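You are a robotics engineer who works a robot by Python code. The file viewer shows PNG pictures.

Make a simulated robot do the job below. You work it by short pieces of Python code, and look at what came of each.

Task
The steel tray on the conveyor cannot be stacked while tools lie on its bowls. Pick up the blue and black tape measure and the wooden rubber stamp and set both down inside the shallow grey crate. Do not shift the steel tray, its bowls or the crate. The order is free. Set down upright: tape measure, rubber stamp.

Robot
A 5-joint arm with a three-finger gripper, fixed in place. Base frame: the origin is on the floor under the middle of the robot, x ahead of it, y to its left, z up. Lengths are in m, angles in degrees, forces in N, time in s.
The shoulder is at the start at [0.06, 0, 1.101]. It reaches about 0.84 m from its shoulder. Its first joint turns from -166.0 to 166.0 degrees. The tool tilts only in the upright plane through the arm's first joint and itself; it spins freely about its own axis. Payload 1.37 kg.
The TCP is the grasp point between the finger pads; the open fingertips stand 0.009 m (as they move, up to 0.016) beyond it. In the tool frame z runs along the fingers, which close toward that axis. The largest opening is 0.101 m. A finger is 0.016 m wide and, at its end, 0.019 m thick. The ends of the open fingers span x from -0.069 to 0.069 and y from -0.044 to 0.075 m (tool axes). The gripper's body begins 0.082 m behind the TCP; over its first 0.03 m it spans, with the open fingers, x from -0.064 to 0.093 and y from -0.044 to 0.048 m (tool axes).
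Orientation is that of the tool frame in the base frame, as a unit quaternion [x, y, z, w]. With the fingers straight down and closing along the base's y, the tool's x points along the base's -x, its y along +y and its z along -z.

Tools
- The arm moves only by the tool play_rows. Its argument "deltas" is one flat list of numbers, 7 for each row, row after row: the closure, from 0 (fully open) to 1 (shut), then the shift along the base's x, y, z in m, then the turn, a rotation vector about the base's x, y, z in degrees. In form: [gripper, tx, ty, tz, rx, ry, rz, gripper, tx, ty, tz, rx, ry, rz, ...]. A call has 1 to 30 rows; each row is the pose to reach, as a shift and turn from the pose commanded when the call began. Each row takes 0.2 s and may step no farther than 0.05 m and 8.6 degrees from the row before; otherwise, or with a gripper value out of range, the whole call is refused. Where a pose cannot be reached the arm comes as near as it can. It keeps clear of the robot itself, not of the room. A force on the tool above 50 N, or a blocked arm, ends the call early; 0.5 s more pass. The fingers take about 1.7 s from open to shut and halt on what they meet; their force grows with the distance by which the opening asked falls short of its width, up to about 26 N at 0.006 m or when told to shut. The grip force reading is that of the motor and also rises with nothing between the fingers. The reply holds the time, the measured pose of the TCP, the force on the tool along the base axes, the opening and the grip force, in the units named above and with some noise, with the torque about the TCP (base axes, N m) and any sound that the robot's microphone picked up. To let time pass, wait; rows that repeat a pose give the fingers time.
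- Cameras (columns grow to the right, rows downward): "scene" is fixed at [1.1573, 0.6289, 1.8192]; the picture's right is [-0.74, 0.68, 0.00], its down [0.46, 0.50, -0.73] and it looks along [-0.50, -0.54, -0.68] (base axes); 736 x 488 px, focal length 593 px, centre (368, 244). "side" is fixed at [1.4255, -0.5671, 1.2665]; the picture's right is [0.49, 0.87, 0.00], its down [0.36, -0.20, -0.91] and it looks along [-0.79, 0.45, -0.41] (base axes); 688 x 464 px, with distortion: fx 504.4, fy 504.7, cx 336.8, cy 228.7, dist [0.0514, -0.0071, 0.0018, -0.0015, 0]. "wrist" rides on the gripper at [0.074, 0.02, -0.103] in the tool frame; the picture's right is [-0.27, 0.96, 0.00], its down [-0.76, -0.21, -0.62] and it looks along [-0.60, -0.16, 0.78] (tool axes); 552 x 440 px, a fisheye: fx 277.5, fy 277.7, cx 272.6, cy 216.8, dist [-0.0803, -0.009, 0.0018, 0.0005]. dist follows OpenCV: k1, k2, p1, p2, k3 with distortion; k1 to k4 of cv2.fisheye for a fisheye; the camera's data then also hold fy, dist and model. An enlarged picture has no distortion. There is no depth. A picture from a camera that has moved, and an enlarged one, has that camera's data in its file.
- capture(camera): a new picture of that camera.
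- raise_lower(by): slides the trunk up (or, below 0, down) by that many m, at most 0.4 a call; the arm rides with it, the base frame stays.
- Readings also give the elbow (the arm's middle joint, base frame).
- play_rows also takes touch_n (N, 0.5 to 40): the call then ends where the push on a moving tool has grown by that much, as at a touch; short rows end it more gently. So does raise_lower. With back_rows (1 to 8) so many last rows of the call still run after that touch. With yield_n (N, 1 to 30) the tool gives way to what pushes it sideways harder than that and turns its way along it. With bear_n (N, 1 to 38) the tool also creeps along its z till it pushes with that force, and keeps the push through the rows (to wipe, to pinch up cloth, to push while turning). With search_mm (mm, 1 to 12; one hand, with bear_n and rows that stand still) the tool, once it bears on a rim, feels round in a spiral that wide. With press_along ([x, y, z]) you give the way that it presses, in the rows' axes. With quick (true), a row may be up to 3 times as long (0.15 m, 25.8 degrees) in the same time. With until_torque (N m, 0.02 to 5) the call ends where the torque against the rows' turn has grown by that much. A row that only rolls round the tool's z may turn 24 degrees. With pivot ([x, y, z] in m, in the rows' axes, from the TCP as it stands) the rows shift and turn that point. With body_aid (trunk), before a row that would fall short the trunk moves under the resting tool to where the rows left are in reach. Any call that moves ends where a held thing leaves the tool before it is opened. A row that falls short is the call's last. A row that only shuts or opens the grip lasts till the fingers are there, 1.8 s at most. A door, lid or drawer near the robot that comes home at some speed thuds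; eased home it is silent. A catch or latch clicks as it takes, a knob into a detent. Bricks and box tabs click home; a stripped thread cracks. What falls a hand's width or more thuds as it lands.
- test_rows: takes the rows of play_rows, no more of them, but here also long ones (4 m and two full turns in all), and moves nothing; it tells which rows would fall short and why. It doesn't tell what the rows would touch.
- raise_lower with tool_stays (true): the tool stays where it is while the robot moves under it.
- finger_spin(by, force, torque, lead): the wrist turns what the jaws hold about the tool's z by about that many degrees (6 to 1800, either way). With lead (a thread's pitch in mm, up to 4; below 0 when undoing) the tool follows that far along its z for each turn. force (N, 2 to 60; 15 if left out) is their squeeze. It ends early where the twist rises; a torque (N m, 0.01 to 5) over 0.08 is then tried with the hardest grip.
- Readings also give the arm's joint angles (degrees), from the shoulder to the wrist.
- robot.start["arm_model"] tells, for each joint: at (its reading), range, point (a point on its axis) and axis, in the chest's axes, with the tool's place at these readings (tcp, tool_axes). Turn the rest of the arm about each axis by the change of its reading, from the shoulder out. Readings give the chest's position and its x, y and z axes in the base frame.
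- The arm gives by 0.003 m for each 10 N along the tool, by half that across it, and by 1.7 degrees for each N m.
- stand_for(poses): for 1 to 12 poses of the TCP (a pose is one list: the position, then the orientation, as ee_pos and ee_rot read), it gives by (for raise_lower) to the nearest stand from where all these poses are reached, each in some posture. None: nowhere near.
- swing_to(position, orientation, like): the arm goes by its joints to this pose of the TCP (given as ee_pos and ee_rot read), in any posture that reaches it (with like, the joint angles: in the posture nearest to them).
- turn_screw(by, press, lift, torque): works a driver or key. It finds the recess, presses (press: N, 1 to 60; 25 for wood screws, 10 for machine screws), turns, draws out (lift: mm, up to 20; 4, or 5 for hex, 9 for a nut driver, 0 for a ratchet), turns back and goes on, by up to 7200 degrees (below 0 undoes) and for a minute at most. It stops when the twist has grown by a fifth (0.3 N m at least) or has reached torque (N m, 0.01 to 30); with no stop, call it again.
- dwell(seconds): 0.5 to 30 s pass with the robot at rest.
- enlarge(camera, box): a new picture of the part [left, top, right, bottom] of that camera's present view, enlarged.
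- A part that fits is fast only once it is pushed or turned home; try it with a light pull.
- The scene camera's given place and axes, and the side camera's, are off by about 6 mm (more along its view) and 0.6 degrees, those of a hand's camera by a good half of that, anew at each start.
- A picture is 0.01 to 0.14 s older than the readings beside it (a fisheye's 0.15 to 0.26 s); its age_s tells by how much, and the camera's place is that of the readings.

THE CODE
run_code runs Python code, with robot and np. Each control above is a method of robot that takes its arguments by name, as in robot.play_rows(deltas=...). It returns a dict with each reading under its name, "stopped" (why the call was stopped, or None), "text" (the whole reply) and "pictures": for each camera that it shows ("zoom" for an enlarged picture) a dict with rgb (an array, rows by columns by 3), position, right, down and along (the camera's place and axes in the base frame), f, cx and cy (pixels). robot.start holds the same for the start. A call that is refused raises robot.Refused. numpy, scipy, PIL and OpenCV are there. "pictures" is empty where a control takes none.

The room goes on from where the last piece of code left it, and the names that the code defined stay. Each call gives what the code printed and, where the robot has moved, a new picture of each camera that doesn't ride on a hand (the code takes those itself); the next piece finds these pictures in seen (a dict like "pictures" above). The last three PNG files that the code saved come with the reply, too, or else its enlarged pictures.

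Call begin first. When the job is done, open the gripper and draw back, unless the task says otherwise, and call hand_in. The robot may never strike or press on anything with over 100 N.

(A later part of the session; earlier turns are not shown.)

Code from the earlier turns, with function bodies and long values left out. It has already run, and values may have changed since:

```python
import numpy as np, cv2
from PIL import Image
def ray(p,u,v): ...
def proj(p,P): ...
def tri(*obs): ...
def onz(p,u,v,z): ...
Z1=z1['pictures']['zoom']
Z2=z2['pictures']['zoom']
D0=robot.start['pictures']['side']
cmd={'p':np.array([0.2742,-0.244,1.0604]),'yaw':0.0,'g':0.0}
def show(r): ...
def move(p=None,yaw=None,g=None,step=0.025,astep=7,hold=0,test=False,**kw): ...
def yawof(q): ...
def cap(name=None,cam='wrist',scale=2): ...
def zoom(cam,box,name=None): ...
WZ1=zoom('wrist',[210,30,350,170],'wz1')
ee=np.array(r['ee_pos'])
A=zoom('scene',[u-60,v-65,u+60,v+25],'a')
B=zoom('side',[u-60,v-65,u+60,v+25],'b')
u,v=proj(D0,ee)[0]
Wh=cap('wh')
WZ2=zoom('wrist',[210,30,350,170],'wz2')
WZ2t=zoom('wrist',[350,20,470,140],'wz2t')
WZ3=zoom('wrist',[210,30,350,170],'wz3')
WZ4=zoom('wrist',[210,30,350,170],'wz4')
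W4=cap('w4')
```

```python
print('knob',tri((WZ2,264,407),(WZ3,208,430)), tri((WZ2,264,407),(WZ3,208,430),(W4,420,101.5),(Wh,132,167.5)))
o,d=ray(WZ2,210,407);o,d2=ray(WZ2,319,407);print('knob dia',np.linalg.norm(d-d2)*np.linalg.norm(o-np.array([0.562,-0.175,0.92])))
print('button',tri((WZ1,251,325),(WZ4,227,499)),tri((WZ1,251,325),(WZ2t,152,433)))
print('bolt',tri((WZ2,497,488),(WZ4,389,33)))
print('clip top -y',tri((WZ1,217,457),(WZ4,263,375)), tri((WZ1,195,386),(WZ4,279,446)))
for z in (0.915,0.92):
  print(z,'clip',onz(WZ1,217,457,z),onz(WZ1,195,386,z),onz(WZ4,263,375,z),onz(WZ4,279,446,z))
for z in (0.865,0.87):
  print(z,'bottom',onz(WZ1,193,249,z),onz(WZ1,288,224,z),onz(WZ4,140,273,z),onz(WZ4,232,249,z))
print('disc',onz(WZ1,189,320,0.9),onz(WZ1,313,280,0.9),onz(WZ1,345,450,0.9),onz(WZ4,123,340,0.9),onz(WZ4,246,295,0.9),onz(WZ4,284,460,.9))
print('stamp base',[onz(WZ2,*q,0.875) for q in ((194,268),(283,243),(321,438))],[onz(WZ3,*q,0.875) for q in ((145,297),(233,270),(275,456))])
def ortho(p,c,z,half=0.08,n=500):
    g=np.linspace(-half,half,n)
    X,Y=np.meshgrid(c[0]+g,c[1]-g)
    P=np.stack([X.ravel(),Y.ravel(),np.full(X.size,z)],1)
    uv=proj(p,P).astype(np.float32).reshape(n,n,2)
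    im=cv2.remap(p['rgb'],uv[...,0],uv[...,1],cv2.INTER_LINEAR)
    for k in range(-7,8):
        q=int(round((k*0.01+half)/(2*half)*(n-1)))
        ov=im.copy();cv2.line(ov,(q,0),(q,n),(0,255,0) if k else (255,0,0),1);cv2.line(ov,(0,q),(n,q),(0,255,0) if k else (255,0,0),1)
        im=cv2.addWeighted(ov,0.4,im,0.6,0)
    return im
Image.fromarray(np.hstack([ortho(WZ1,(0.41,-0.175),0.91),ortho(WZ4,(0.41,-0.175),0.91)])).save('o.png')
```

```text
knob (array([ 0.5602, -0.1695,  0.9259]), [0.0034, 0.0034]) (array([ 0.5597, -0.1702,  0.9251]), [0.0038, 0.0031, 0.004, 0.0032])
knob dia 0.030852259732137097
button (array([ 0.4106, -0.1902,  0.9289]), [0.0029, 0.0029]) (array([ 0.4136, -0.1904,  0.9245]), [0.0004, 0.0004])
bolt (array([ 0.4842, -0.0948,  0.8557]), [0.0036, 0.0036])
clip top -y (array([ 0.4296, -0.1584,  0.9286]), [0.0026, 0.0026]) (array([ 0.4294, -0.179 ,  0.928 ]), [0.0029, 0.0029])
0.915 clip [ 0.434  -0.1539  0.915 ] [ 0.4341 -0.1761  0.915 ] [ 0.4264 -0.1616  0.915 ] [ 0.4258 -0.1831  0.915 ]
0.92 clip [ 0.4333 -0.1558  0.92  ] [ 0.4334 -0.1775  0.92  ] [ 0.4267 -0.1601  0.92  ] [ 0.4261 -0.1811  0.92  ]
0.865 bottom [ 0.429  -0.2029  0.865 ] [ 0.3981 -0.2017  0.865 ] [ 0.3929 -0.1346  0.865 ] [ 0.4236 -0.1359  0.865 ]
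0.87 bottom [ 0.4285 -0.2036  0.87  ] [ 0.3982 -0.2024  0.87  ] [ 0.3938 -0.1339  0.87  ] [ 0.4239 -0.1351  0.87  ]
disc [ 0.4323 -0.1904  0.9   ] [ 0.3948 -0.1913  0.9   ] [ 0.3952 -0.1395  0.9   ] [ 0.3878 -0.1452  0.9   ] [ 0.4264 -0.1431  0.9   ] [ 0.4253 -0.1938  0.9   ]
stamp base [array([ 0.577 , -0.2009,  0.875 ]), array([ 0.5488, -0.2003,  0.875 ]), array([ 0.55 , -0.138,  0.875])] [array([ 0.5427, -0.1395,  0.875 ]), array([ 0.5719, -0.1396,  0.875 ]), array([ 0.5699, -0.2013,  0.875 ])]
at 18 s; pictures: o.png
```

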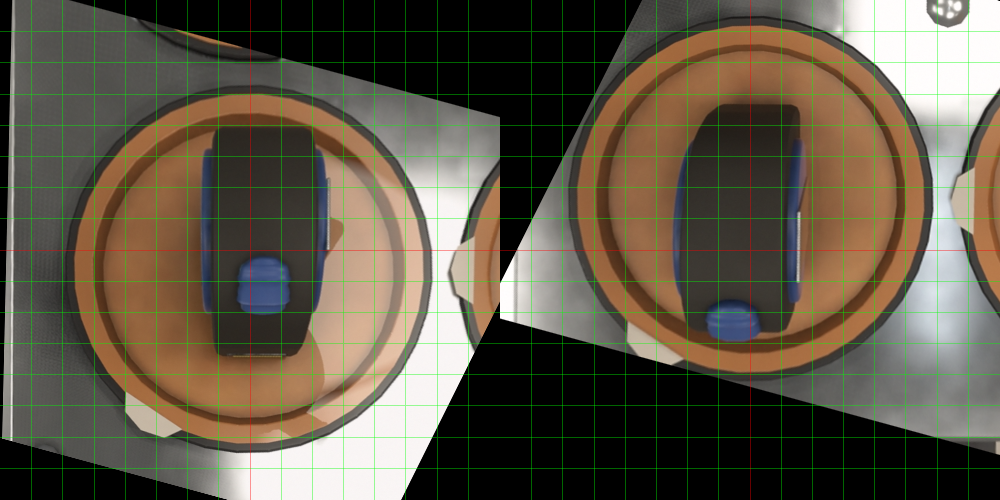

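```python
print('tab',tri((Z1,315,293),(Z2,320,284)))
r=move([0.4205,-0.169,1.0],90,hold=2)
r=move([0.4205,-0.169,0.95],hold=2,g=0.1)
W5=cap('w5')
r=move([0.4205,-0.169,0.895],step=0.008,hold=2,touch_n=4)
W6=cap('w6')
a=zoom('scene',[315,165,425,255]);b=zoom('side',[215,125,325,215])
def pair(a,b,name):
    h=max(a['rgb'].shape[0],b['rgb'].shape[0])
    Image.fromarray(np.hstack([np.pad(x['rgb'],((0,h-x['rgb'].shape[0]),(0,0),(0,0))) for x in (a,b)])).save(name+'.png')
pair(a,b,'ab')
```

```text
tab (array([ 0.4986, -0.1721,  0.8609]), [0.0012, 0.0012])
{'t': 23.4, 'ee_pos': [0.4212, -0.1696, 0.9997], 'ee_rot': [0.708, -0.706, 0.001, 0.0], 'contact_force': [0.5, -0.6, -0.6], 'ft_torque': [-0.01, -0.04, 0.02], 'grip_width': 0.0982, 'grip_force': 0.1, 'joint angles': [25.2, 26.5, 0.0, 106.2, 0.0, 47.2, -115.4], 'stopped': None} []
{'t': 24.8, 'ee_pos': [0.422, -0.1715, 0.9499], 'ee_rot': [0.708, -0.706, 0.0, 0.0], 'contact_force': [-0.6, -0.1, -0.1], 'ft_torque': [-0.03, 0.0, -0.02], 'grip_width': 0.0887, 'grip_force': 1.4, 'joint angles': [25.4, 32.1, 0.0, 109.3, 0.0, 38.6, -115.5], 'stopped': None} []
{'t': 27.5, 'ee_pos': [0.4218, -0.1699, 0.8952], 'ee_rot': [0.708, -0.706, 0.0, 0.0], 'contact_force': [-0.1, 0.6, -1.1], 'ft_torque': [0.0, 0.01, 0.01], 'grip_width': 0.0887, 'grip_force': 0.7, 'joint angles': [25.2, 38.9, 0.0, 111.7, 0.0, 29.4, -115.4], 'stopped': None} []
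at 28 s; pictures: scene, side, w5.png, w6.png, ab.png
```

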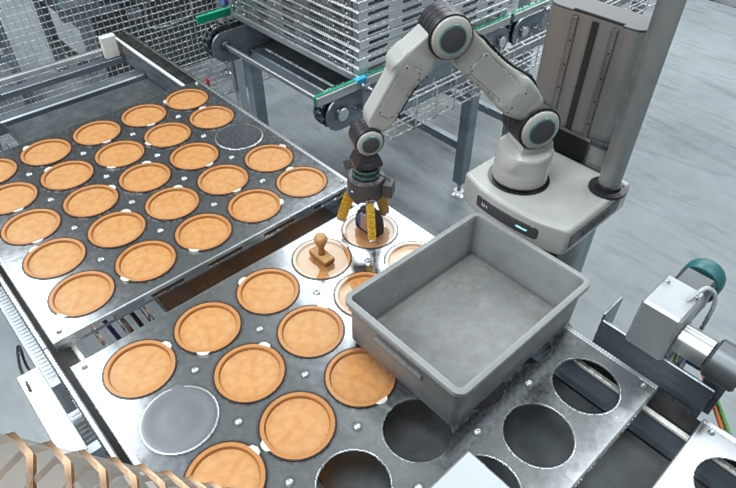

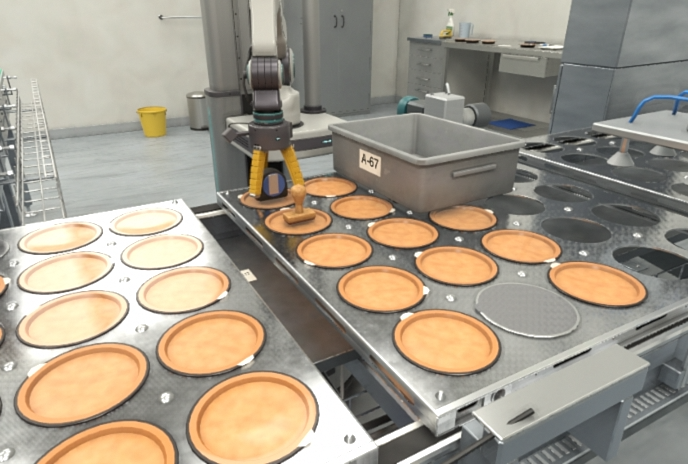

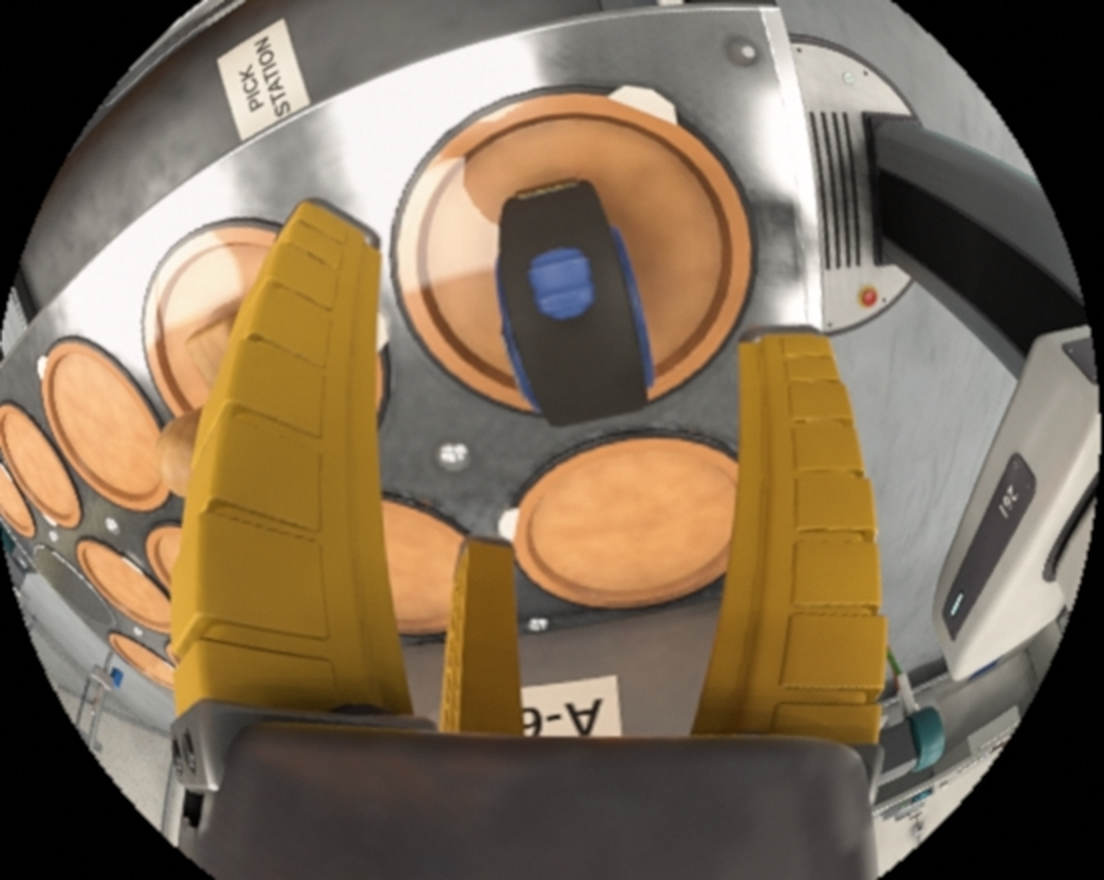

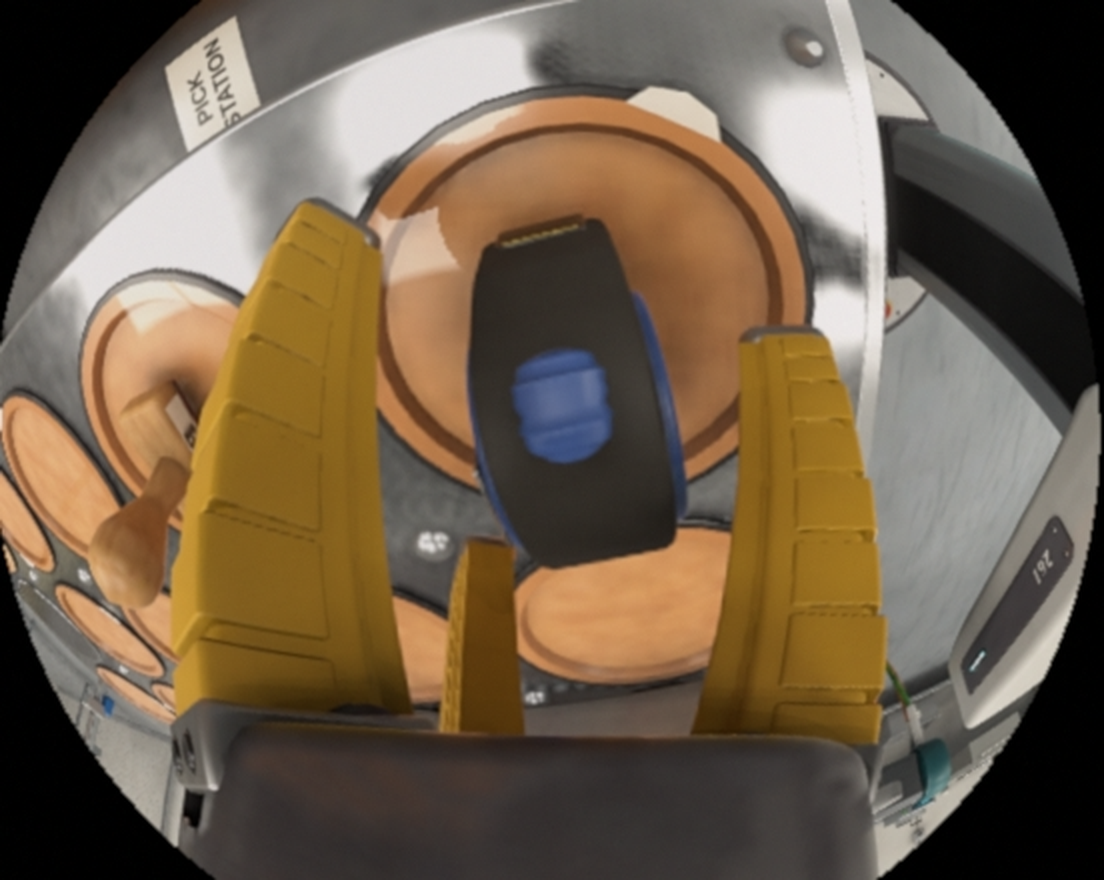

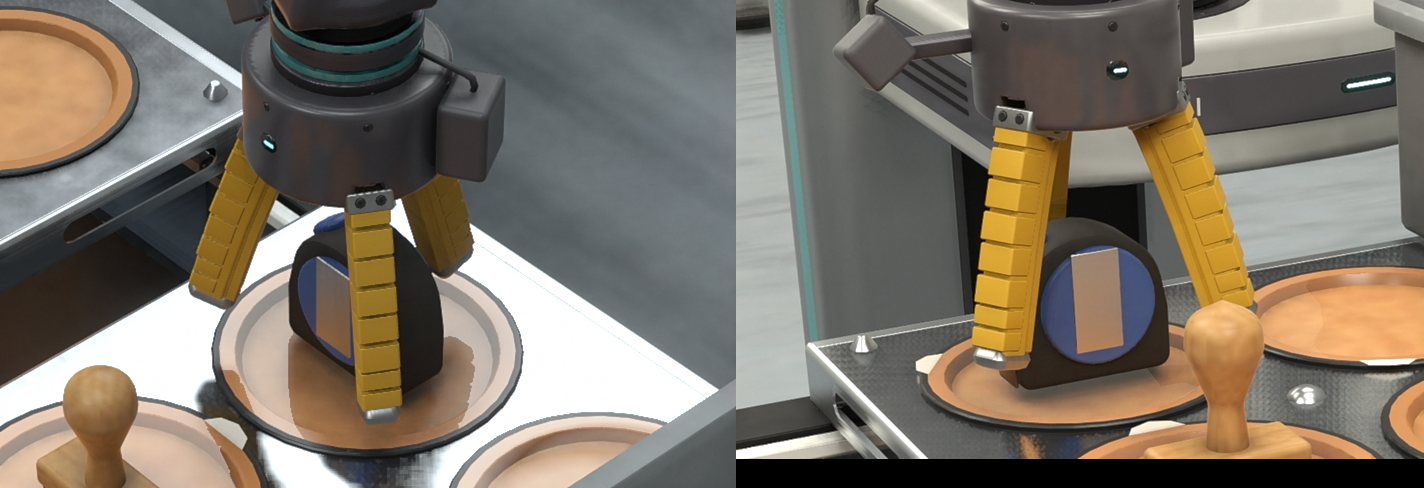

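```python
r=move([0.4197,-0.1685,0.891],hold=2,touch_n=4)
r=move(g=0.3,hold=2)
W7=cap('w7')
a=zoom('scene',[315,165,425,255]);b=zoom('side',[215,125,325,215]);pair(a,b,'ab')
```

```text
{'t': 28.4, 'ee_pos': [0.4207, -0.1696, 0.8908], 'ee_rot': [0.708, -0.706, 0.0, -0.001], 'contact_force': [0.3, 0.6, 0.3], 'ft_torque': [0.01, -0.02, 0.01], 'grip_width': 0.0887, 'grip_force': 1.2, 'joint angles': [25.2, 39.3, 0.0, 112.1, 0.0, 28.5, -115.4], 'stopped': None} []
{'t': 29.8, 'ee_pos': [0.4206, -0.1695, 0.8908], 'ee_rot': [0.708, -0.706, 0.0, -0.001], 'contact_force': [-0.2, -0.5, -0.1], 'ft_torque': [-0.04, 0.0, 0.02], 'grip_width': 0.0695, 'grip_force': 2.2, 'joint angles': [25.2, 39.3, 0.0, 112.1, 0.0, 28.5, -115.4], 'stopped': None} []
at 30 s; pictures: scene, side, w7.png, ab.png
```

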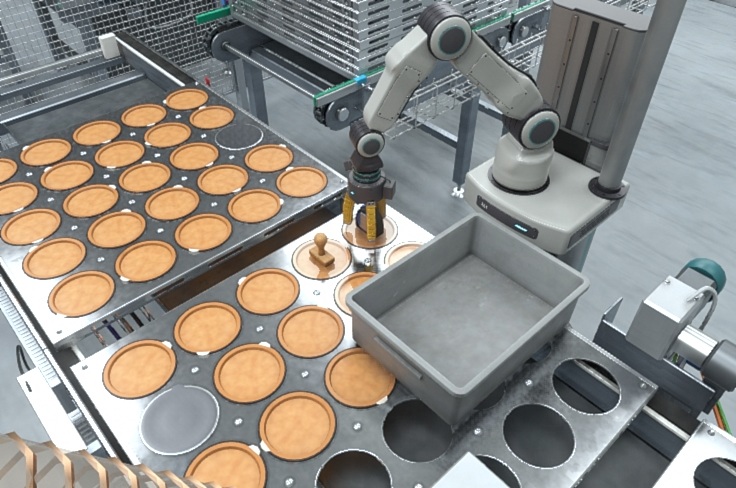

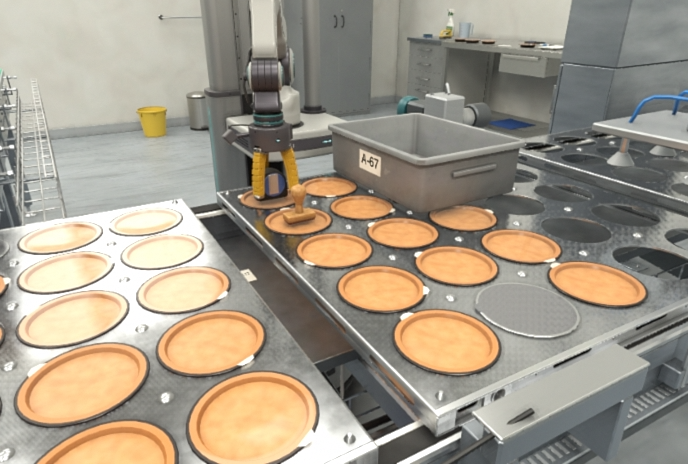

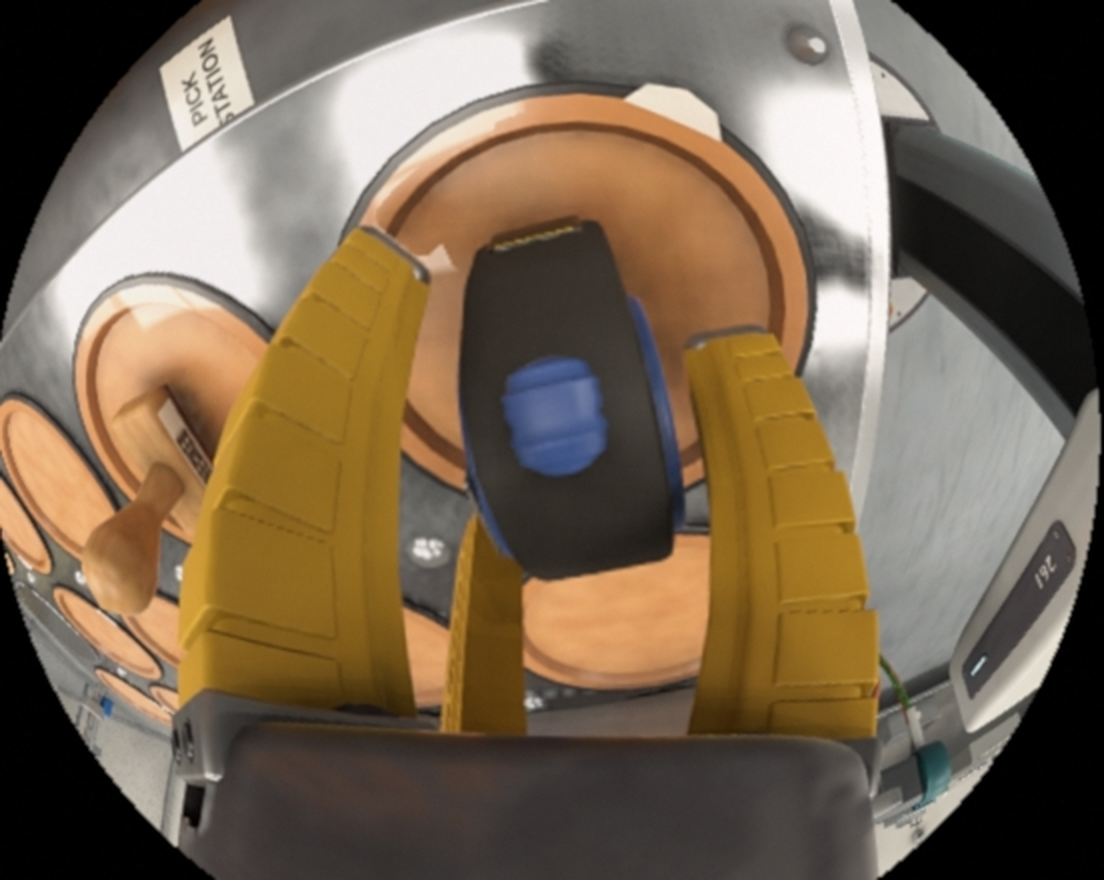

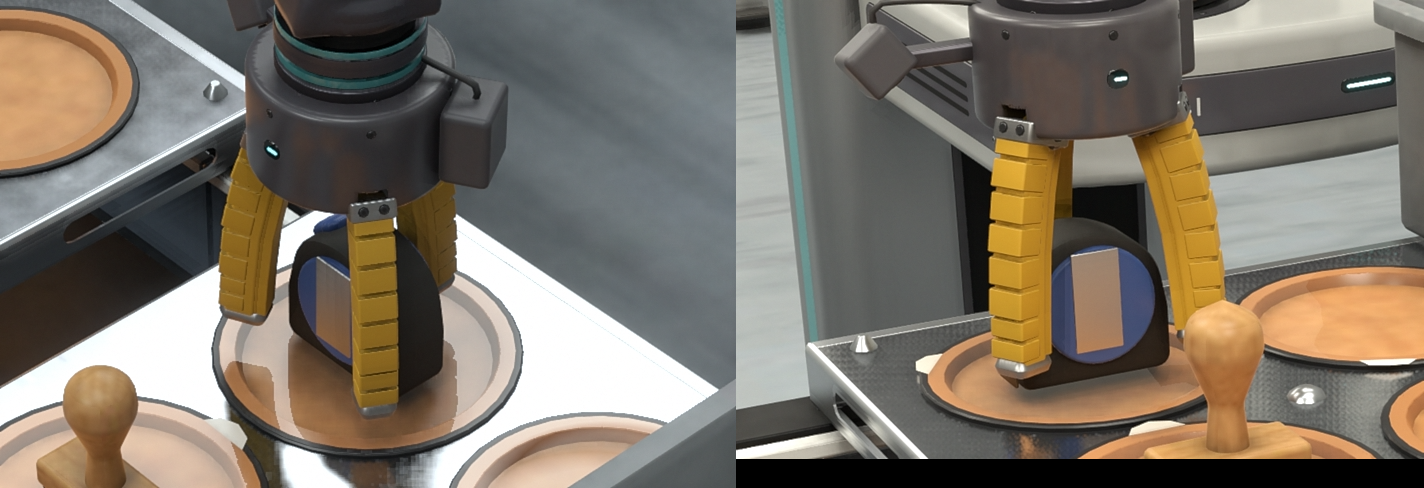

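```python
def grip(g,n=10,hold=3):
    rows=[]
    for x in list(np.linspace(cmd['g'],g,n+1)[1:])+[g]*hold: rows+=[float(x),0,0,0,0,0,0]
    r=robot.play_rows(deltas=rows);cmd['g']=g;show(r);print('mean',r.get('mean force'));return r
r=grip(0.42,3)
r=grip(0.54,3)
W8=cap('w8')
a=zoom('scene',[315,165,425,255]);b=zoom('side',[215,125,325,215]);pair(a,b,'ab')
```

```text
{'t': 32.2, 'ee_pos': [0.4194, -0.1673, 0.8909], 'ee_rot': [0.708, -0.706, 0.0, -0.001], 'contact_force': [0.4, -0.2, -0.2], 'ft_torque': [-0.02, -0.02, 0.02], 'grip_width': 0.0575, 'grip_force': 2.8, 'joint angles': [25.2, 39.3, 0.0, 112.2, 0.0, 28.4, -115.3], 'stopped': None} []
mean [0.11, -0.12, 0.08]
{'t': 34.4, 'ee_pos': [0.4194, -0.1678, 0.8909], 'ee_rot': [0.708, -0.706, 0.001, 0.0], 'contact_force': [0.6, -0.9, 0.2], 'ft_torque': [0.01, 0.02, 0.01], 'grip_width': 0.0457, 'grip_force': 3.9, 'joint angles': [25.2, 39.3, 0.0, 112.2, 0.0, 28.4, -115.3], 'stopped': None} []
mean [0.14, -0.02, 0.17]
at 34 s; pictures: scene, side, w8.png, ab.png
```

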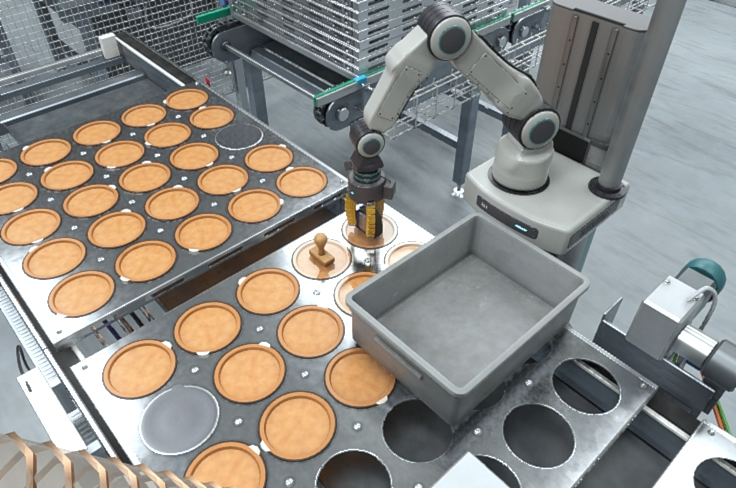

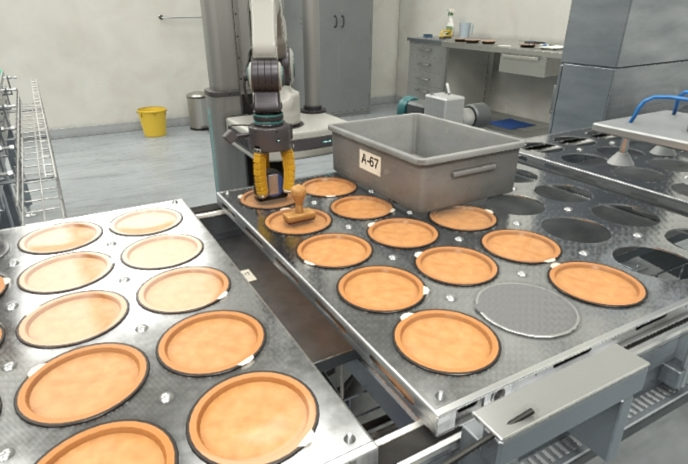

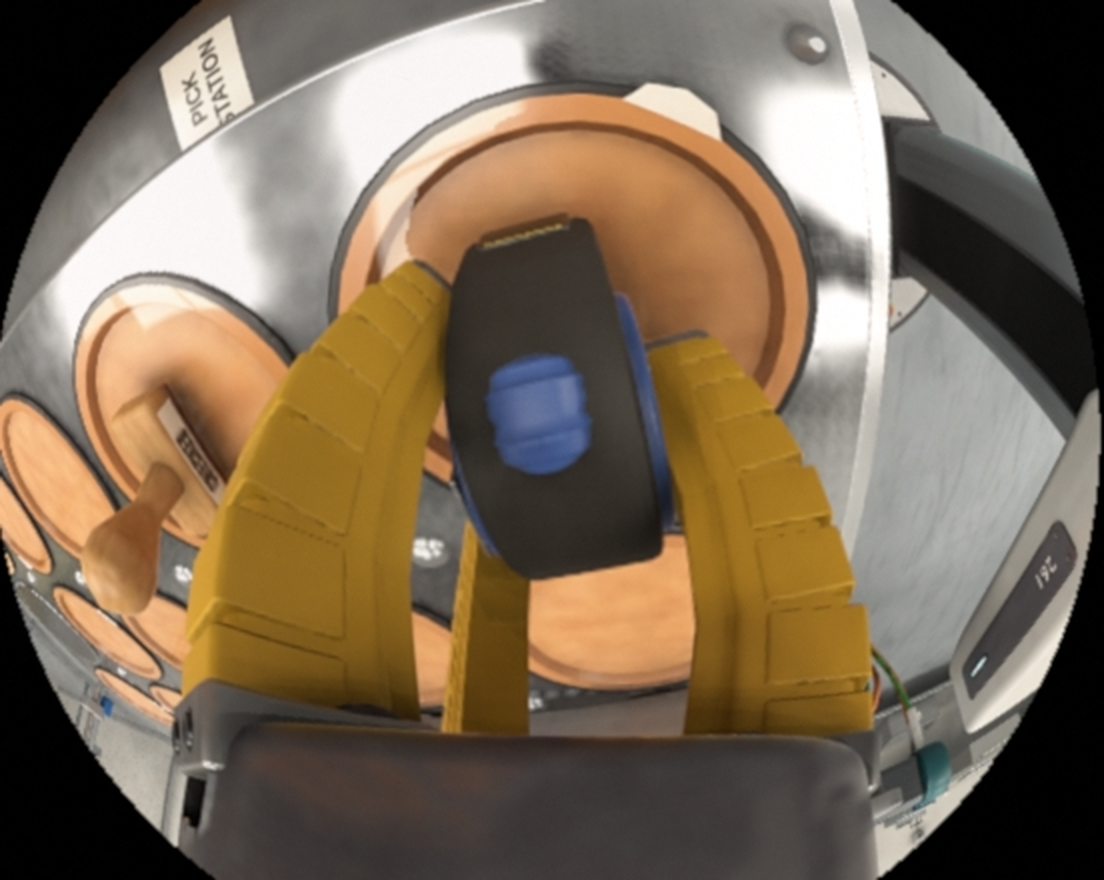

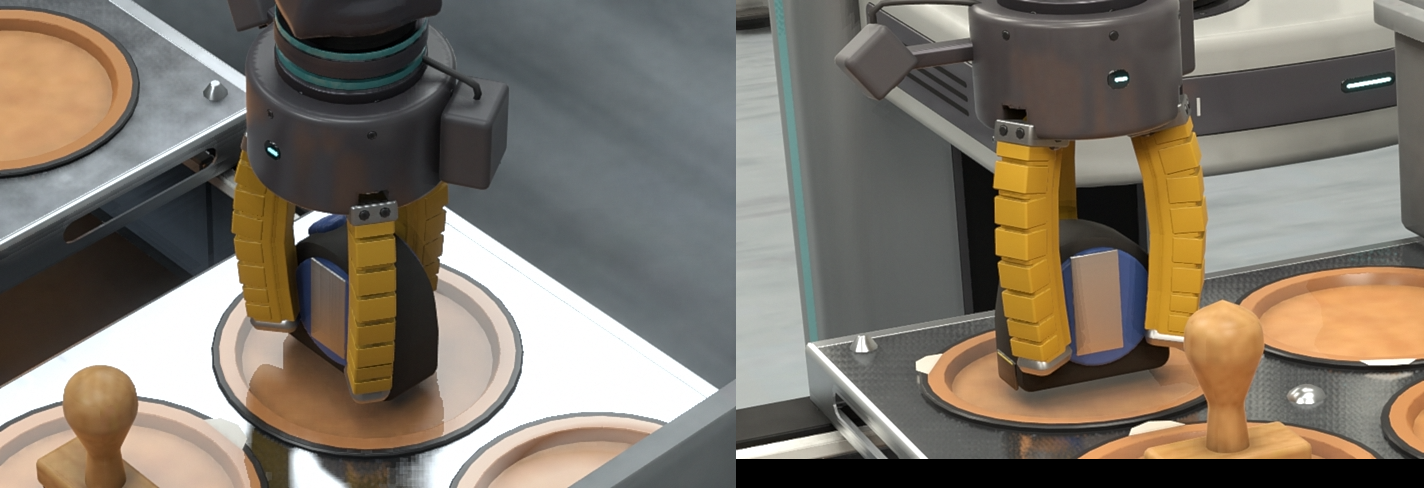

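```python
r=grip(0.59,1)
r=grip(0.66,1)
W8=cap('w8')
a=zoom('scene',[315,165,425,255]);b=zoom('side',[215,125,325,215]);pair(a,b,'ab')
```

```text
{'t': 35.8, 'ee_pos': [0.4204, -0.1695, 0.8917], 'ee_rot': [0.708, -0.706, 0.0, 0.0], 'contact_force': [0.6, -1.2, 1.0], 'ft_torque': [-0.01, 0.07, 0.04], 'grip_width': 0.0421, 'grip_force': 12.3, 'joint angles': [25.2, 39.2, 0.0, 112.1, 0.0, 28.6, -115.4], 'stopped': None} []
mean [0.07, -0.58, 1.13]
{'t': 37.2, 'ee_pos': [0.4204, -0.1695, 0.8919], 'ee_rot': [0.708, -0.706, 0.0, 0.0], 'contact_force': [-0.7, -1.0, 1.0], 'ft_torque': [0.0, 0.05, -0.02], 'grip_width': 0.0404, 'grip_force': 23.9, 'joint angles': [25.2, 39.2, 0.0, 112.1, 0.0, 28.7, -115.4], 'stopped': None} []
mean [-0.05, -0.87, 0.57]
at 37 s; pictures: scene, side, w8.png, ab.png
```

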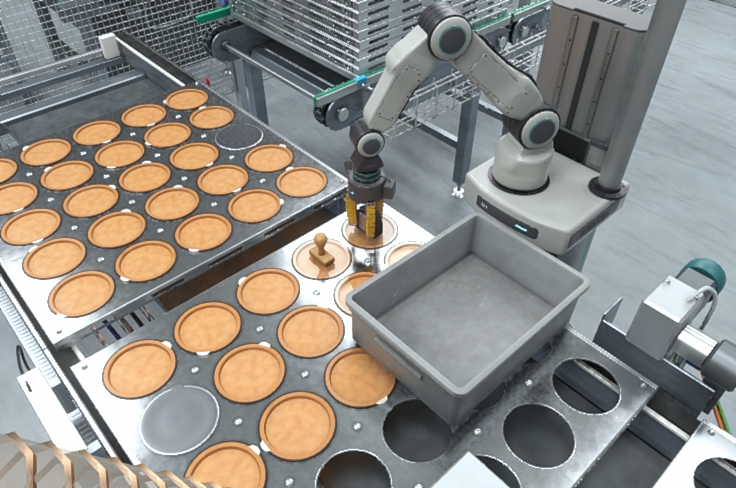

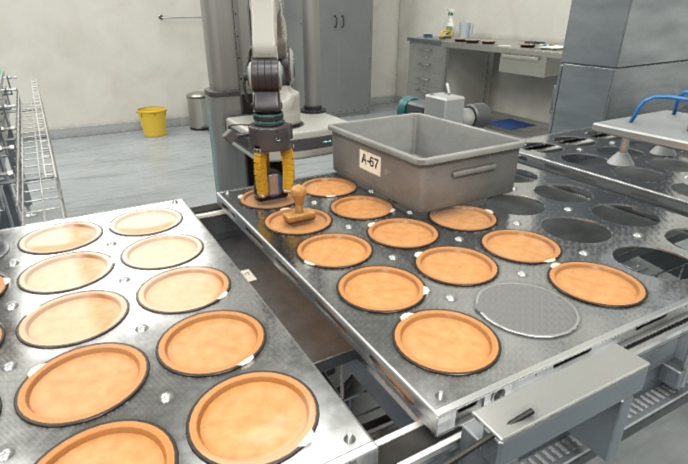

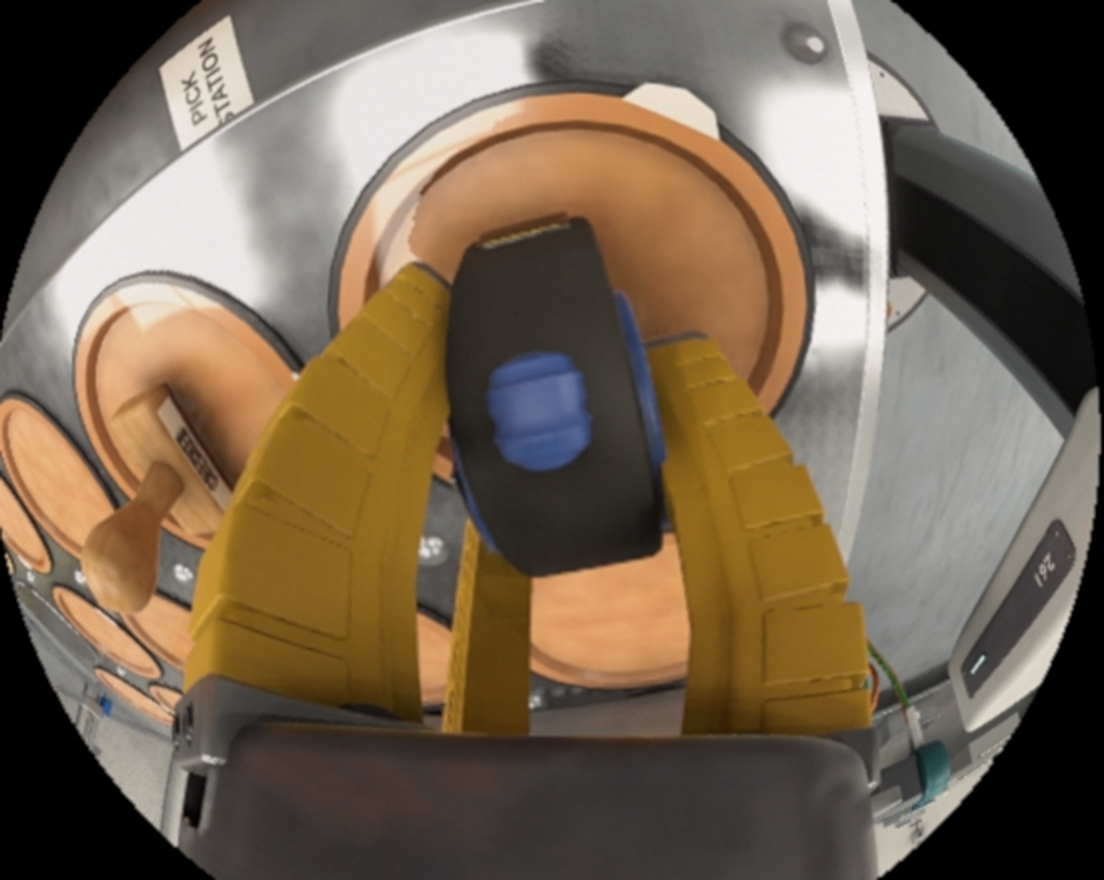

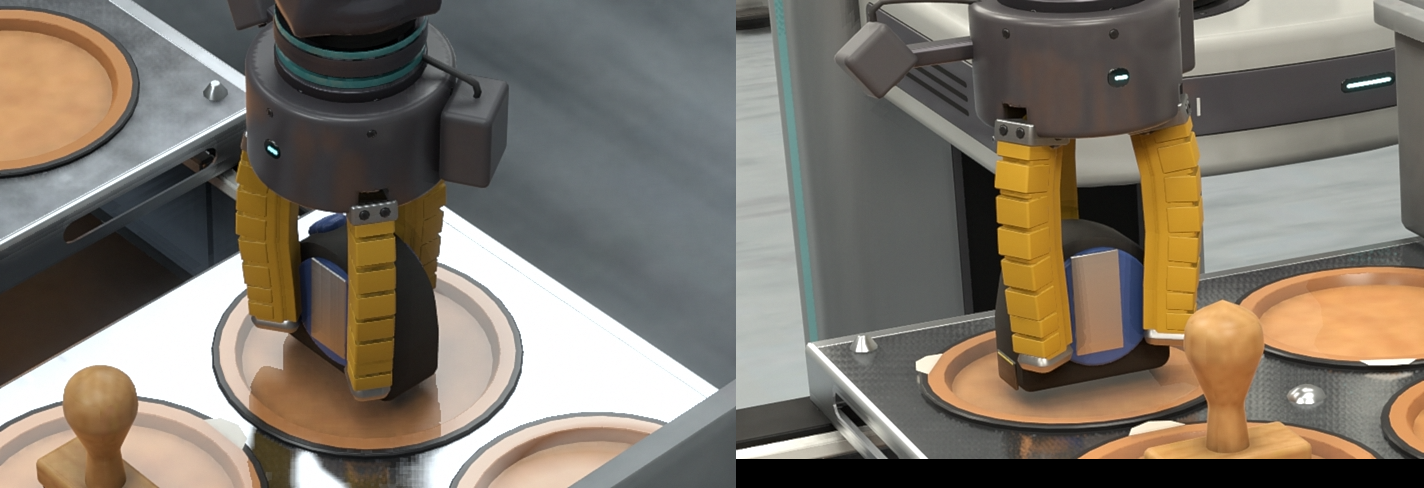

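```python
r=grip(0.72,1)
r=move([0.4197,-0.1685,0.915],step=0.005,hold=4);print(r.get('mean force'))
a=zoom('scene',[315,165,425,255]);b=zoom('side',[215,125,325,215]);pair(a,b,'ab')
W9=cap('w9')
```

```text
{'t': 38.2, 'ee_pos': [0.4204, -0.1694, 0.8919], 'ee_rot': [0.708, -0.706, 0.0, 0.0], 'contact_force': [1.0, 0.4, 0.9], 'ft_torque': [0.01, 0.03, 0.0], 'grip_width': 0.04, 'grip_force': 23.3, 'joint angles': [25.2, 39.2, 0.0, 112.1, 0.0, 28.7, -115.4], 'stopped': None} []
mean [0.23, -0.43, 0.77]
{'t': 40.1, 'ee_pos': [0.4202, -0.1691, 0.9137], 'ee_rot': [0.708, -0.706, 0.0, 0.0], 'contact_force': [0.1, -0.1, -2.6], 'ft_torque': [0.06, 0.01, -0.02], 'grip_width': 0.04, 'grip_force': 22.5, 'joint angles': [25.2, 36.2, 0.0, 111.6, 0.0, 32.2, -115.3], 'stopped': None} []
[-0.34, 0.14, -2.32]
at 40 s; pictures: scene, side, ab.png, w9.png
```

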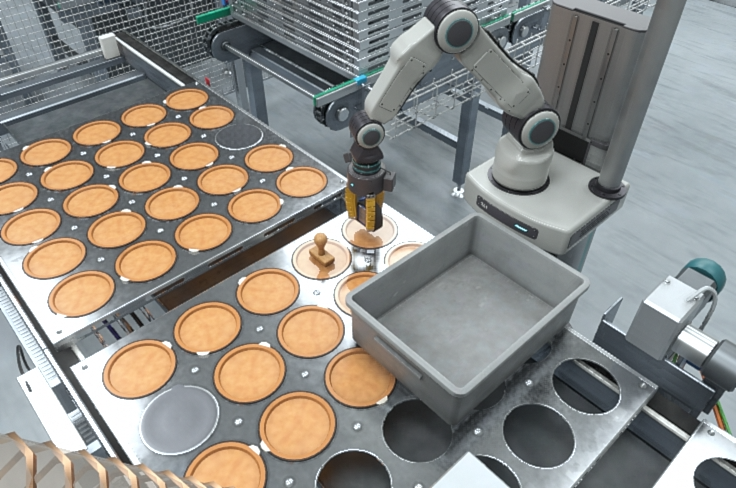

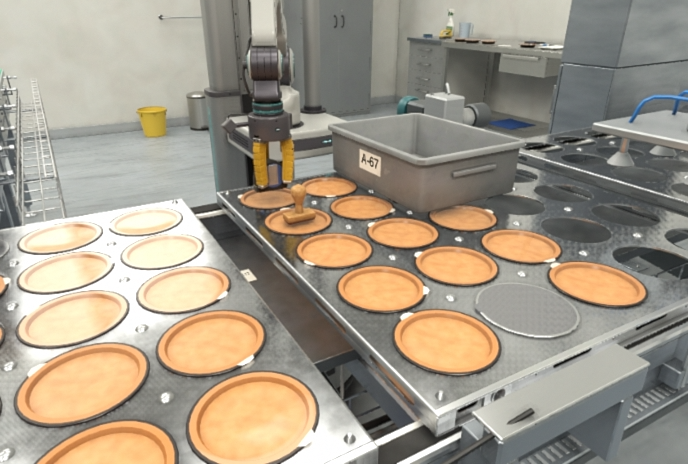

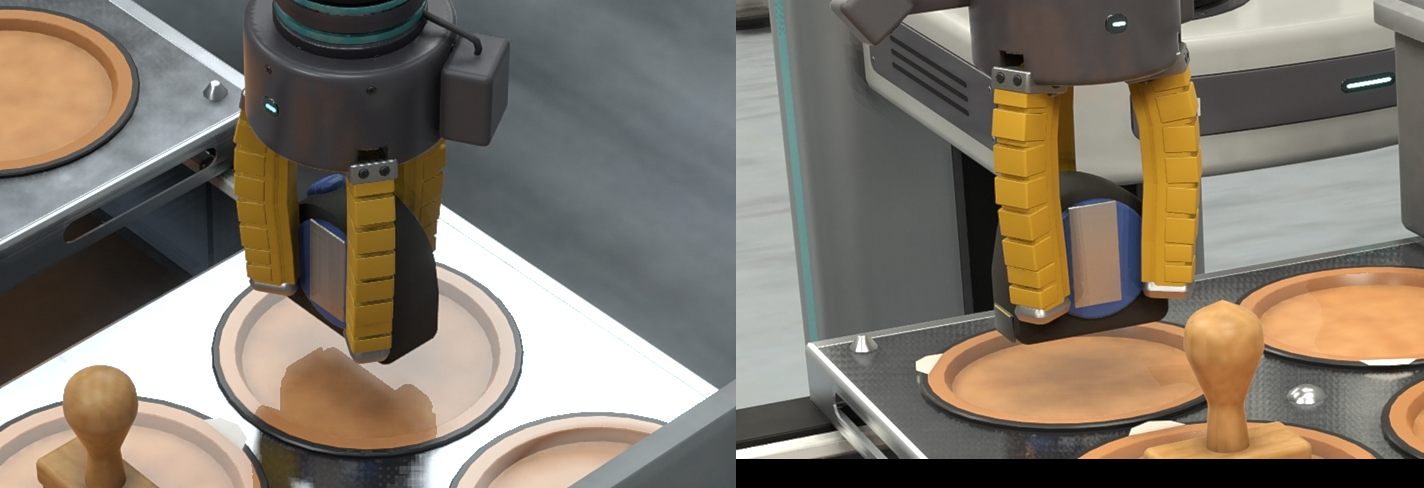

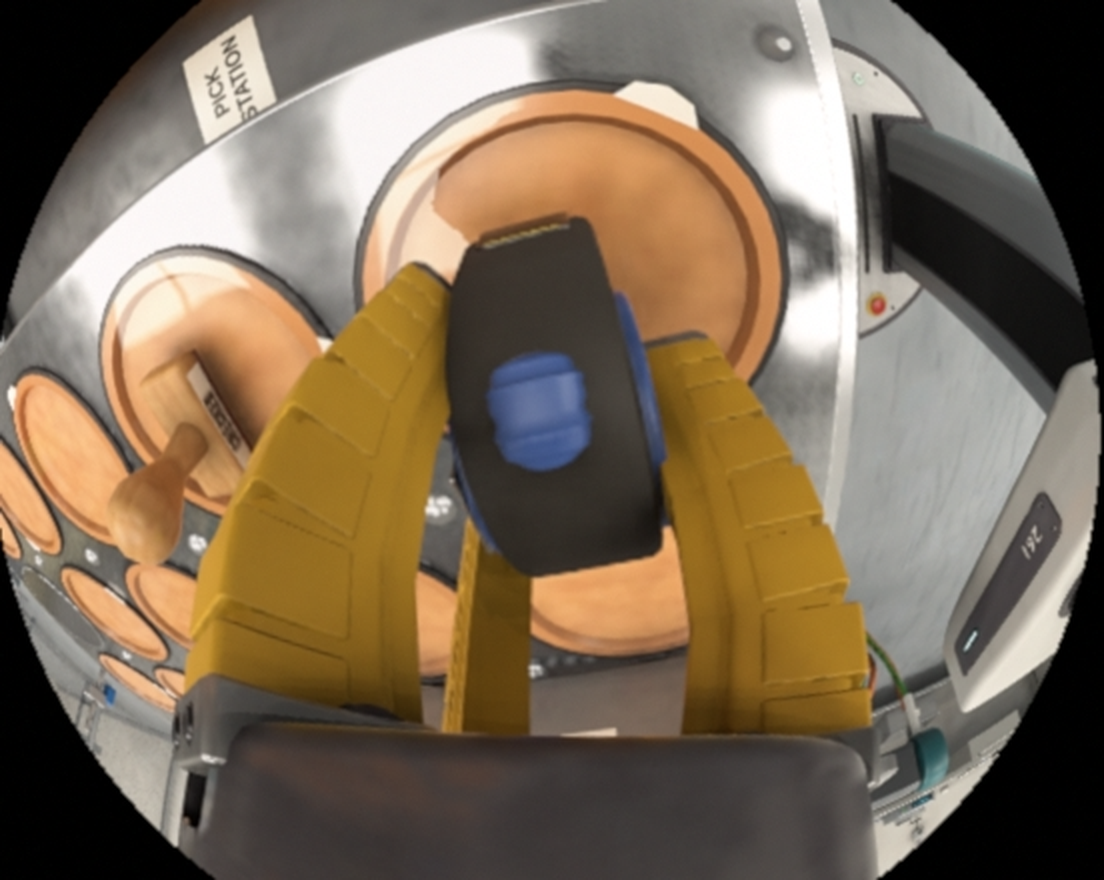

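```python
r=move([0.42,-0.1685,1.06],step=0.015,hold=1)
r=move([0.42,0.185,1.06],step=0.02,hold=4);print(r.get('mean force'))
W10=cap('w10')
```

```text
{'t': 42.6, 'ee_pos': [0.4206, -0.1702, 1.0609], 'ee_rot': [0.708, -0.706, 0.001, -0.001], 'contact_force': [-0.4, 0.4, -2.8], 'ft_torque': [0.0, -0.01, -0.01], 'grip_width': 0.04, 'grip_force': 22.9, 'joint angles': [25.2, 21.4, 0.0, 100.0, 0.0, 58.6, -115.4], 'stopped': None} []
{'t': 47.7, 'ee_pos': [0.4225, 0.1839, 1.058], 'ee_rot': [0.708, -0.706, 0.001, -0.001], 'contact_force': [0.0, 0.1, -2.6], 'ft_torque': [0.0, -0.01, 0.02], 'grip_width': 0.04, 'grip_force': 22.5, 'joint angles': [-26.8, 22.5, 0.0, 98.4, 0.0, 59.1, -63.4], 'stopped': None} []
[-0.07, -0.01, -2.6]
at 48 s; pictures: scene, side, w10.png
```

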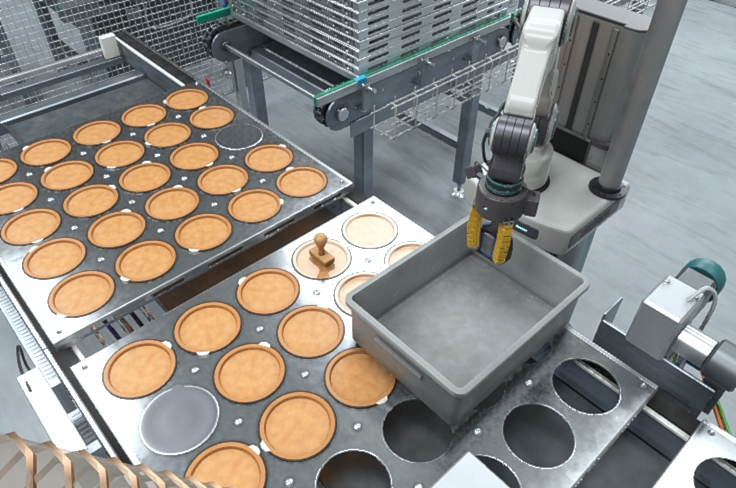

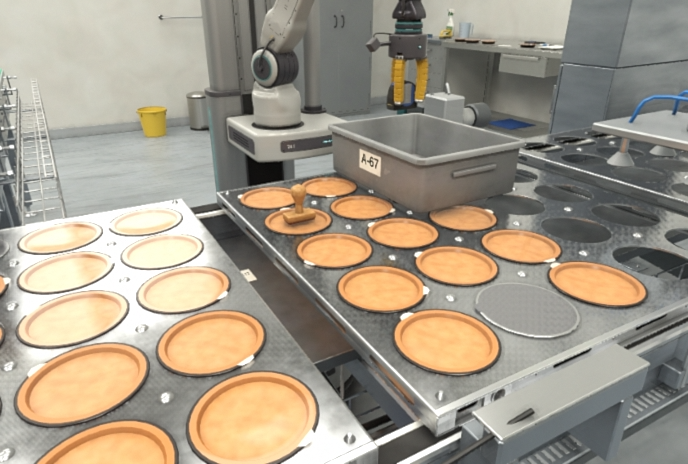

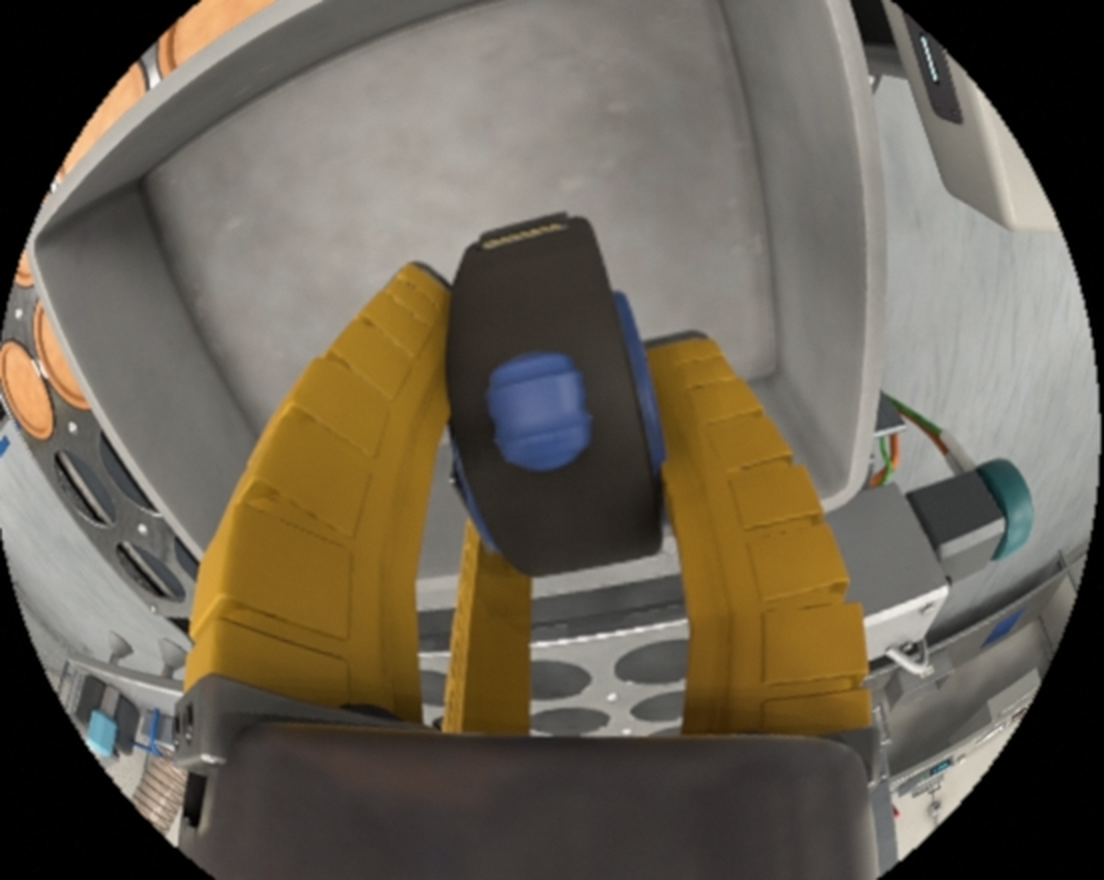

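```python
r=move([0.425,0.185,0.96],step=0.015,hold=1)
r=move([0.425,0.185,0.92],step=0.005,hold=3,touch_n=3);print(r.get('mean force'))
if not r['stopped']:
    r=move([0.425,0.185,0.885],step=0.0012,touch_n=2.5)
r=robot.dwell(seconds=0.6);show(r);print(r.get('mean force'))
W11=cap('w11')
a=zoom('scene',[410,230,540,350],'a')
```

```text
{'t': 49.5, 'ee_pos': [0.427, 0.1823, 0.9593], 'ee_rot': [0.708, -0.706, 0.0, 0.0], 'contact_force': [1.3, 0.1, -2.8], 'ft_torque': [0.02, -0.04, -0.03], 'grip_width': 0.04, 'grip_force': 23.1, 'joint angles': [-26.4, 31.9, 0.0, 106.8, 0.0, 41.2, -63.8], 'stopped': None} []
{'t': 51.9, 'ee_pos': [0.4258, 0.1831, 0.9189], 'ee_rot': [0.708, -0.706, 0.001, 0.0], 'contact_force': [0.1, -0.1, -3.3], 'ft_torque': [0.02, 0.0, 0.0], 'grip_width': 0.04, 'grip_force': 22.9, 'joint angles': [-26.4, 36.6, 0.0, 108.7, 0.0, 34.6, -63.8], 'stopped': None} []
[-0.17, 0.2, -2.65]
STOPPED t: 56.6
ee_pos: [0.4275, 0.1832, 0.8967]
ee_rot: [0.708, -0.706, 0.001, 0.0]
contact_force: [-0.7, 1.6, -2.2]
ft_torque: [-0.02, 0.0, 0.01]
grip_width: 0.04
grip_force: 23.0
joint angles: [-26.5, 39.6, 0.0, 109.1, 0.0, 31.3, -63.7]
elbow: [0.2799, 0.1079, 1.3409]
joints allow a turn about the tool's z of: [230.0, -100.0]
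trunk travel left (down, up): [-0.5, 0.09]
chest position: [0.0009, 0.0007, 1.0996]
chest axes: [[1.0, 0.0, -0.0001], [0.0, 1.0, -0.0013], [0.0001, 0.0013, 1.0]]
stopped in row 21: the force on the tool changed by as much as was asked; the commanded pose now lies on the row's line, as far along as the tool got
{'t': 56.6, 'ee_pos': [0.4275, 0.1832, 0.8967], 'ee_rot': [0.708, -0.706, 0.001, 0.0], 'contact_force': [-0.7, 1.6, -2.2], 'ft_torque': [-0.02, 0.0, 0.01], 'grip_width': 0.04, 'grip_force': 23.0, 'joint angles': [-26.5, 39.6, 0.0, 109.1, 0.0, 31.3, -63.7], 'stopped': "stopped in row 21: the force on the tool changed by as much as was asked; the commanded pose now lies on the row's line, as far along as the tool got"} []
{'t': 57.2, 'ee_pos': [0.4277, 0.1827, 0.8967], 'ee_rot': [0.708, -0.706, 0.001, -0.001], 'contact_force': [0.9, -0.3, -1.8], 'ft_torque': [0.0, -0.04, 0.0], 'grip_width': 0.04, 'grip_force': 22.8, 'joint angles': [-26.4, 39.6, 0.0, 109.1, 0.0, 31.2, -63.8], 'stopped': None} []
[-0.15, -0.15, -2.36]
at 57 s; pictures: scene, side, w11.png, a.png
```

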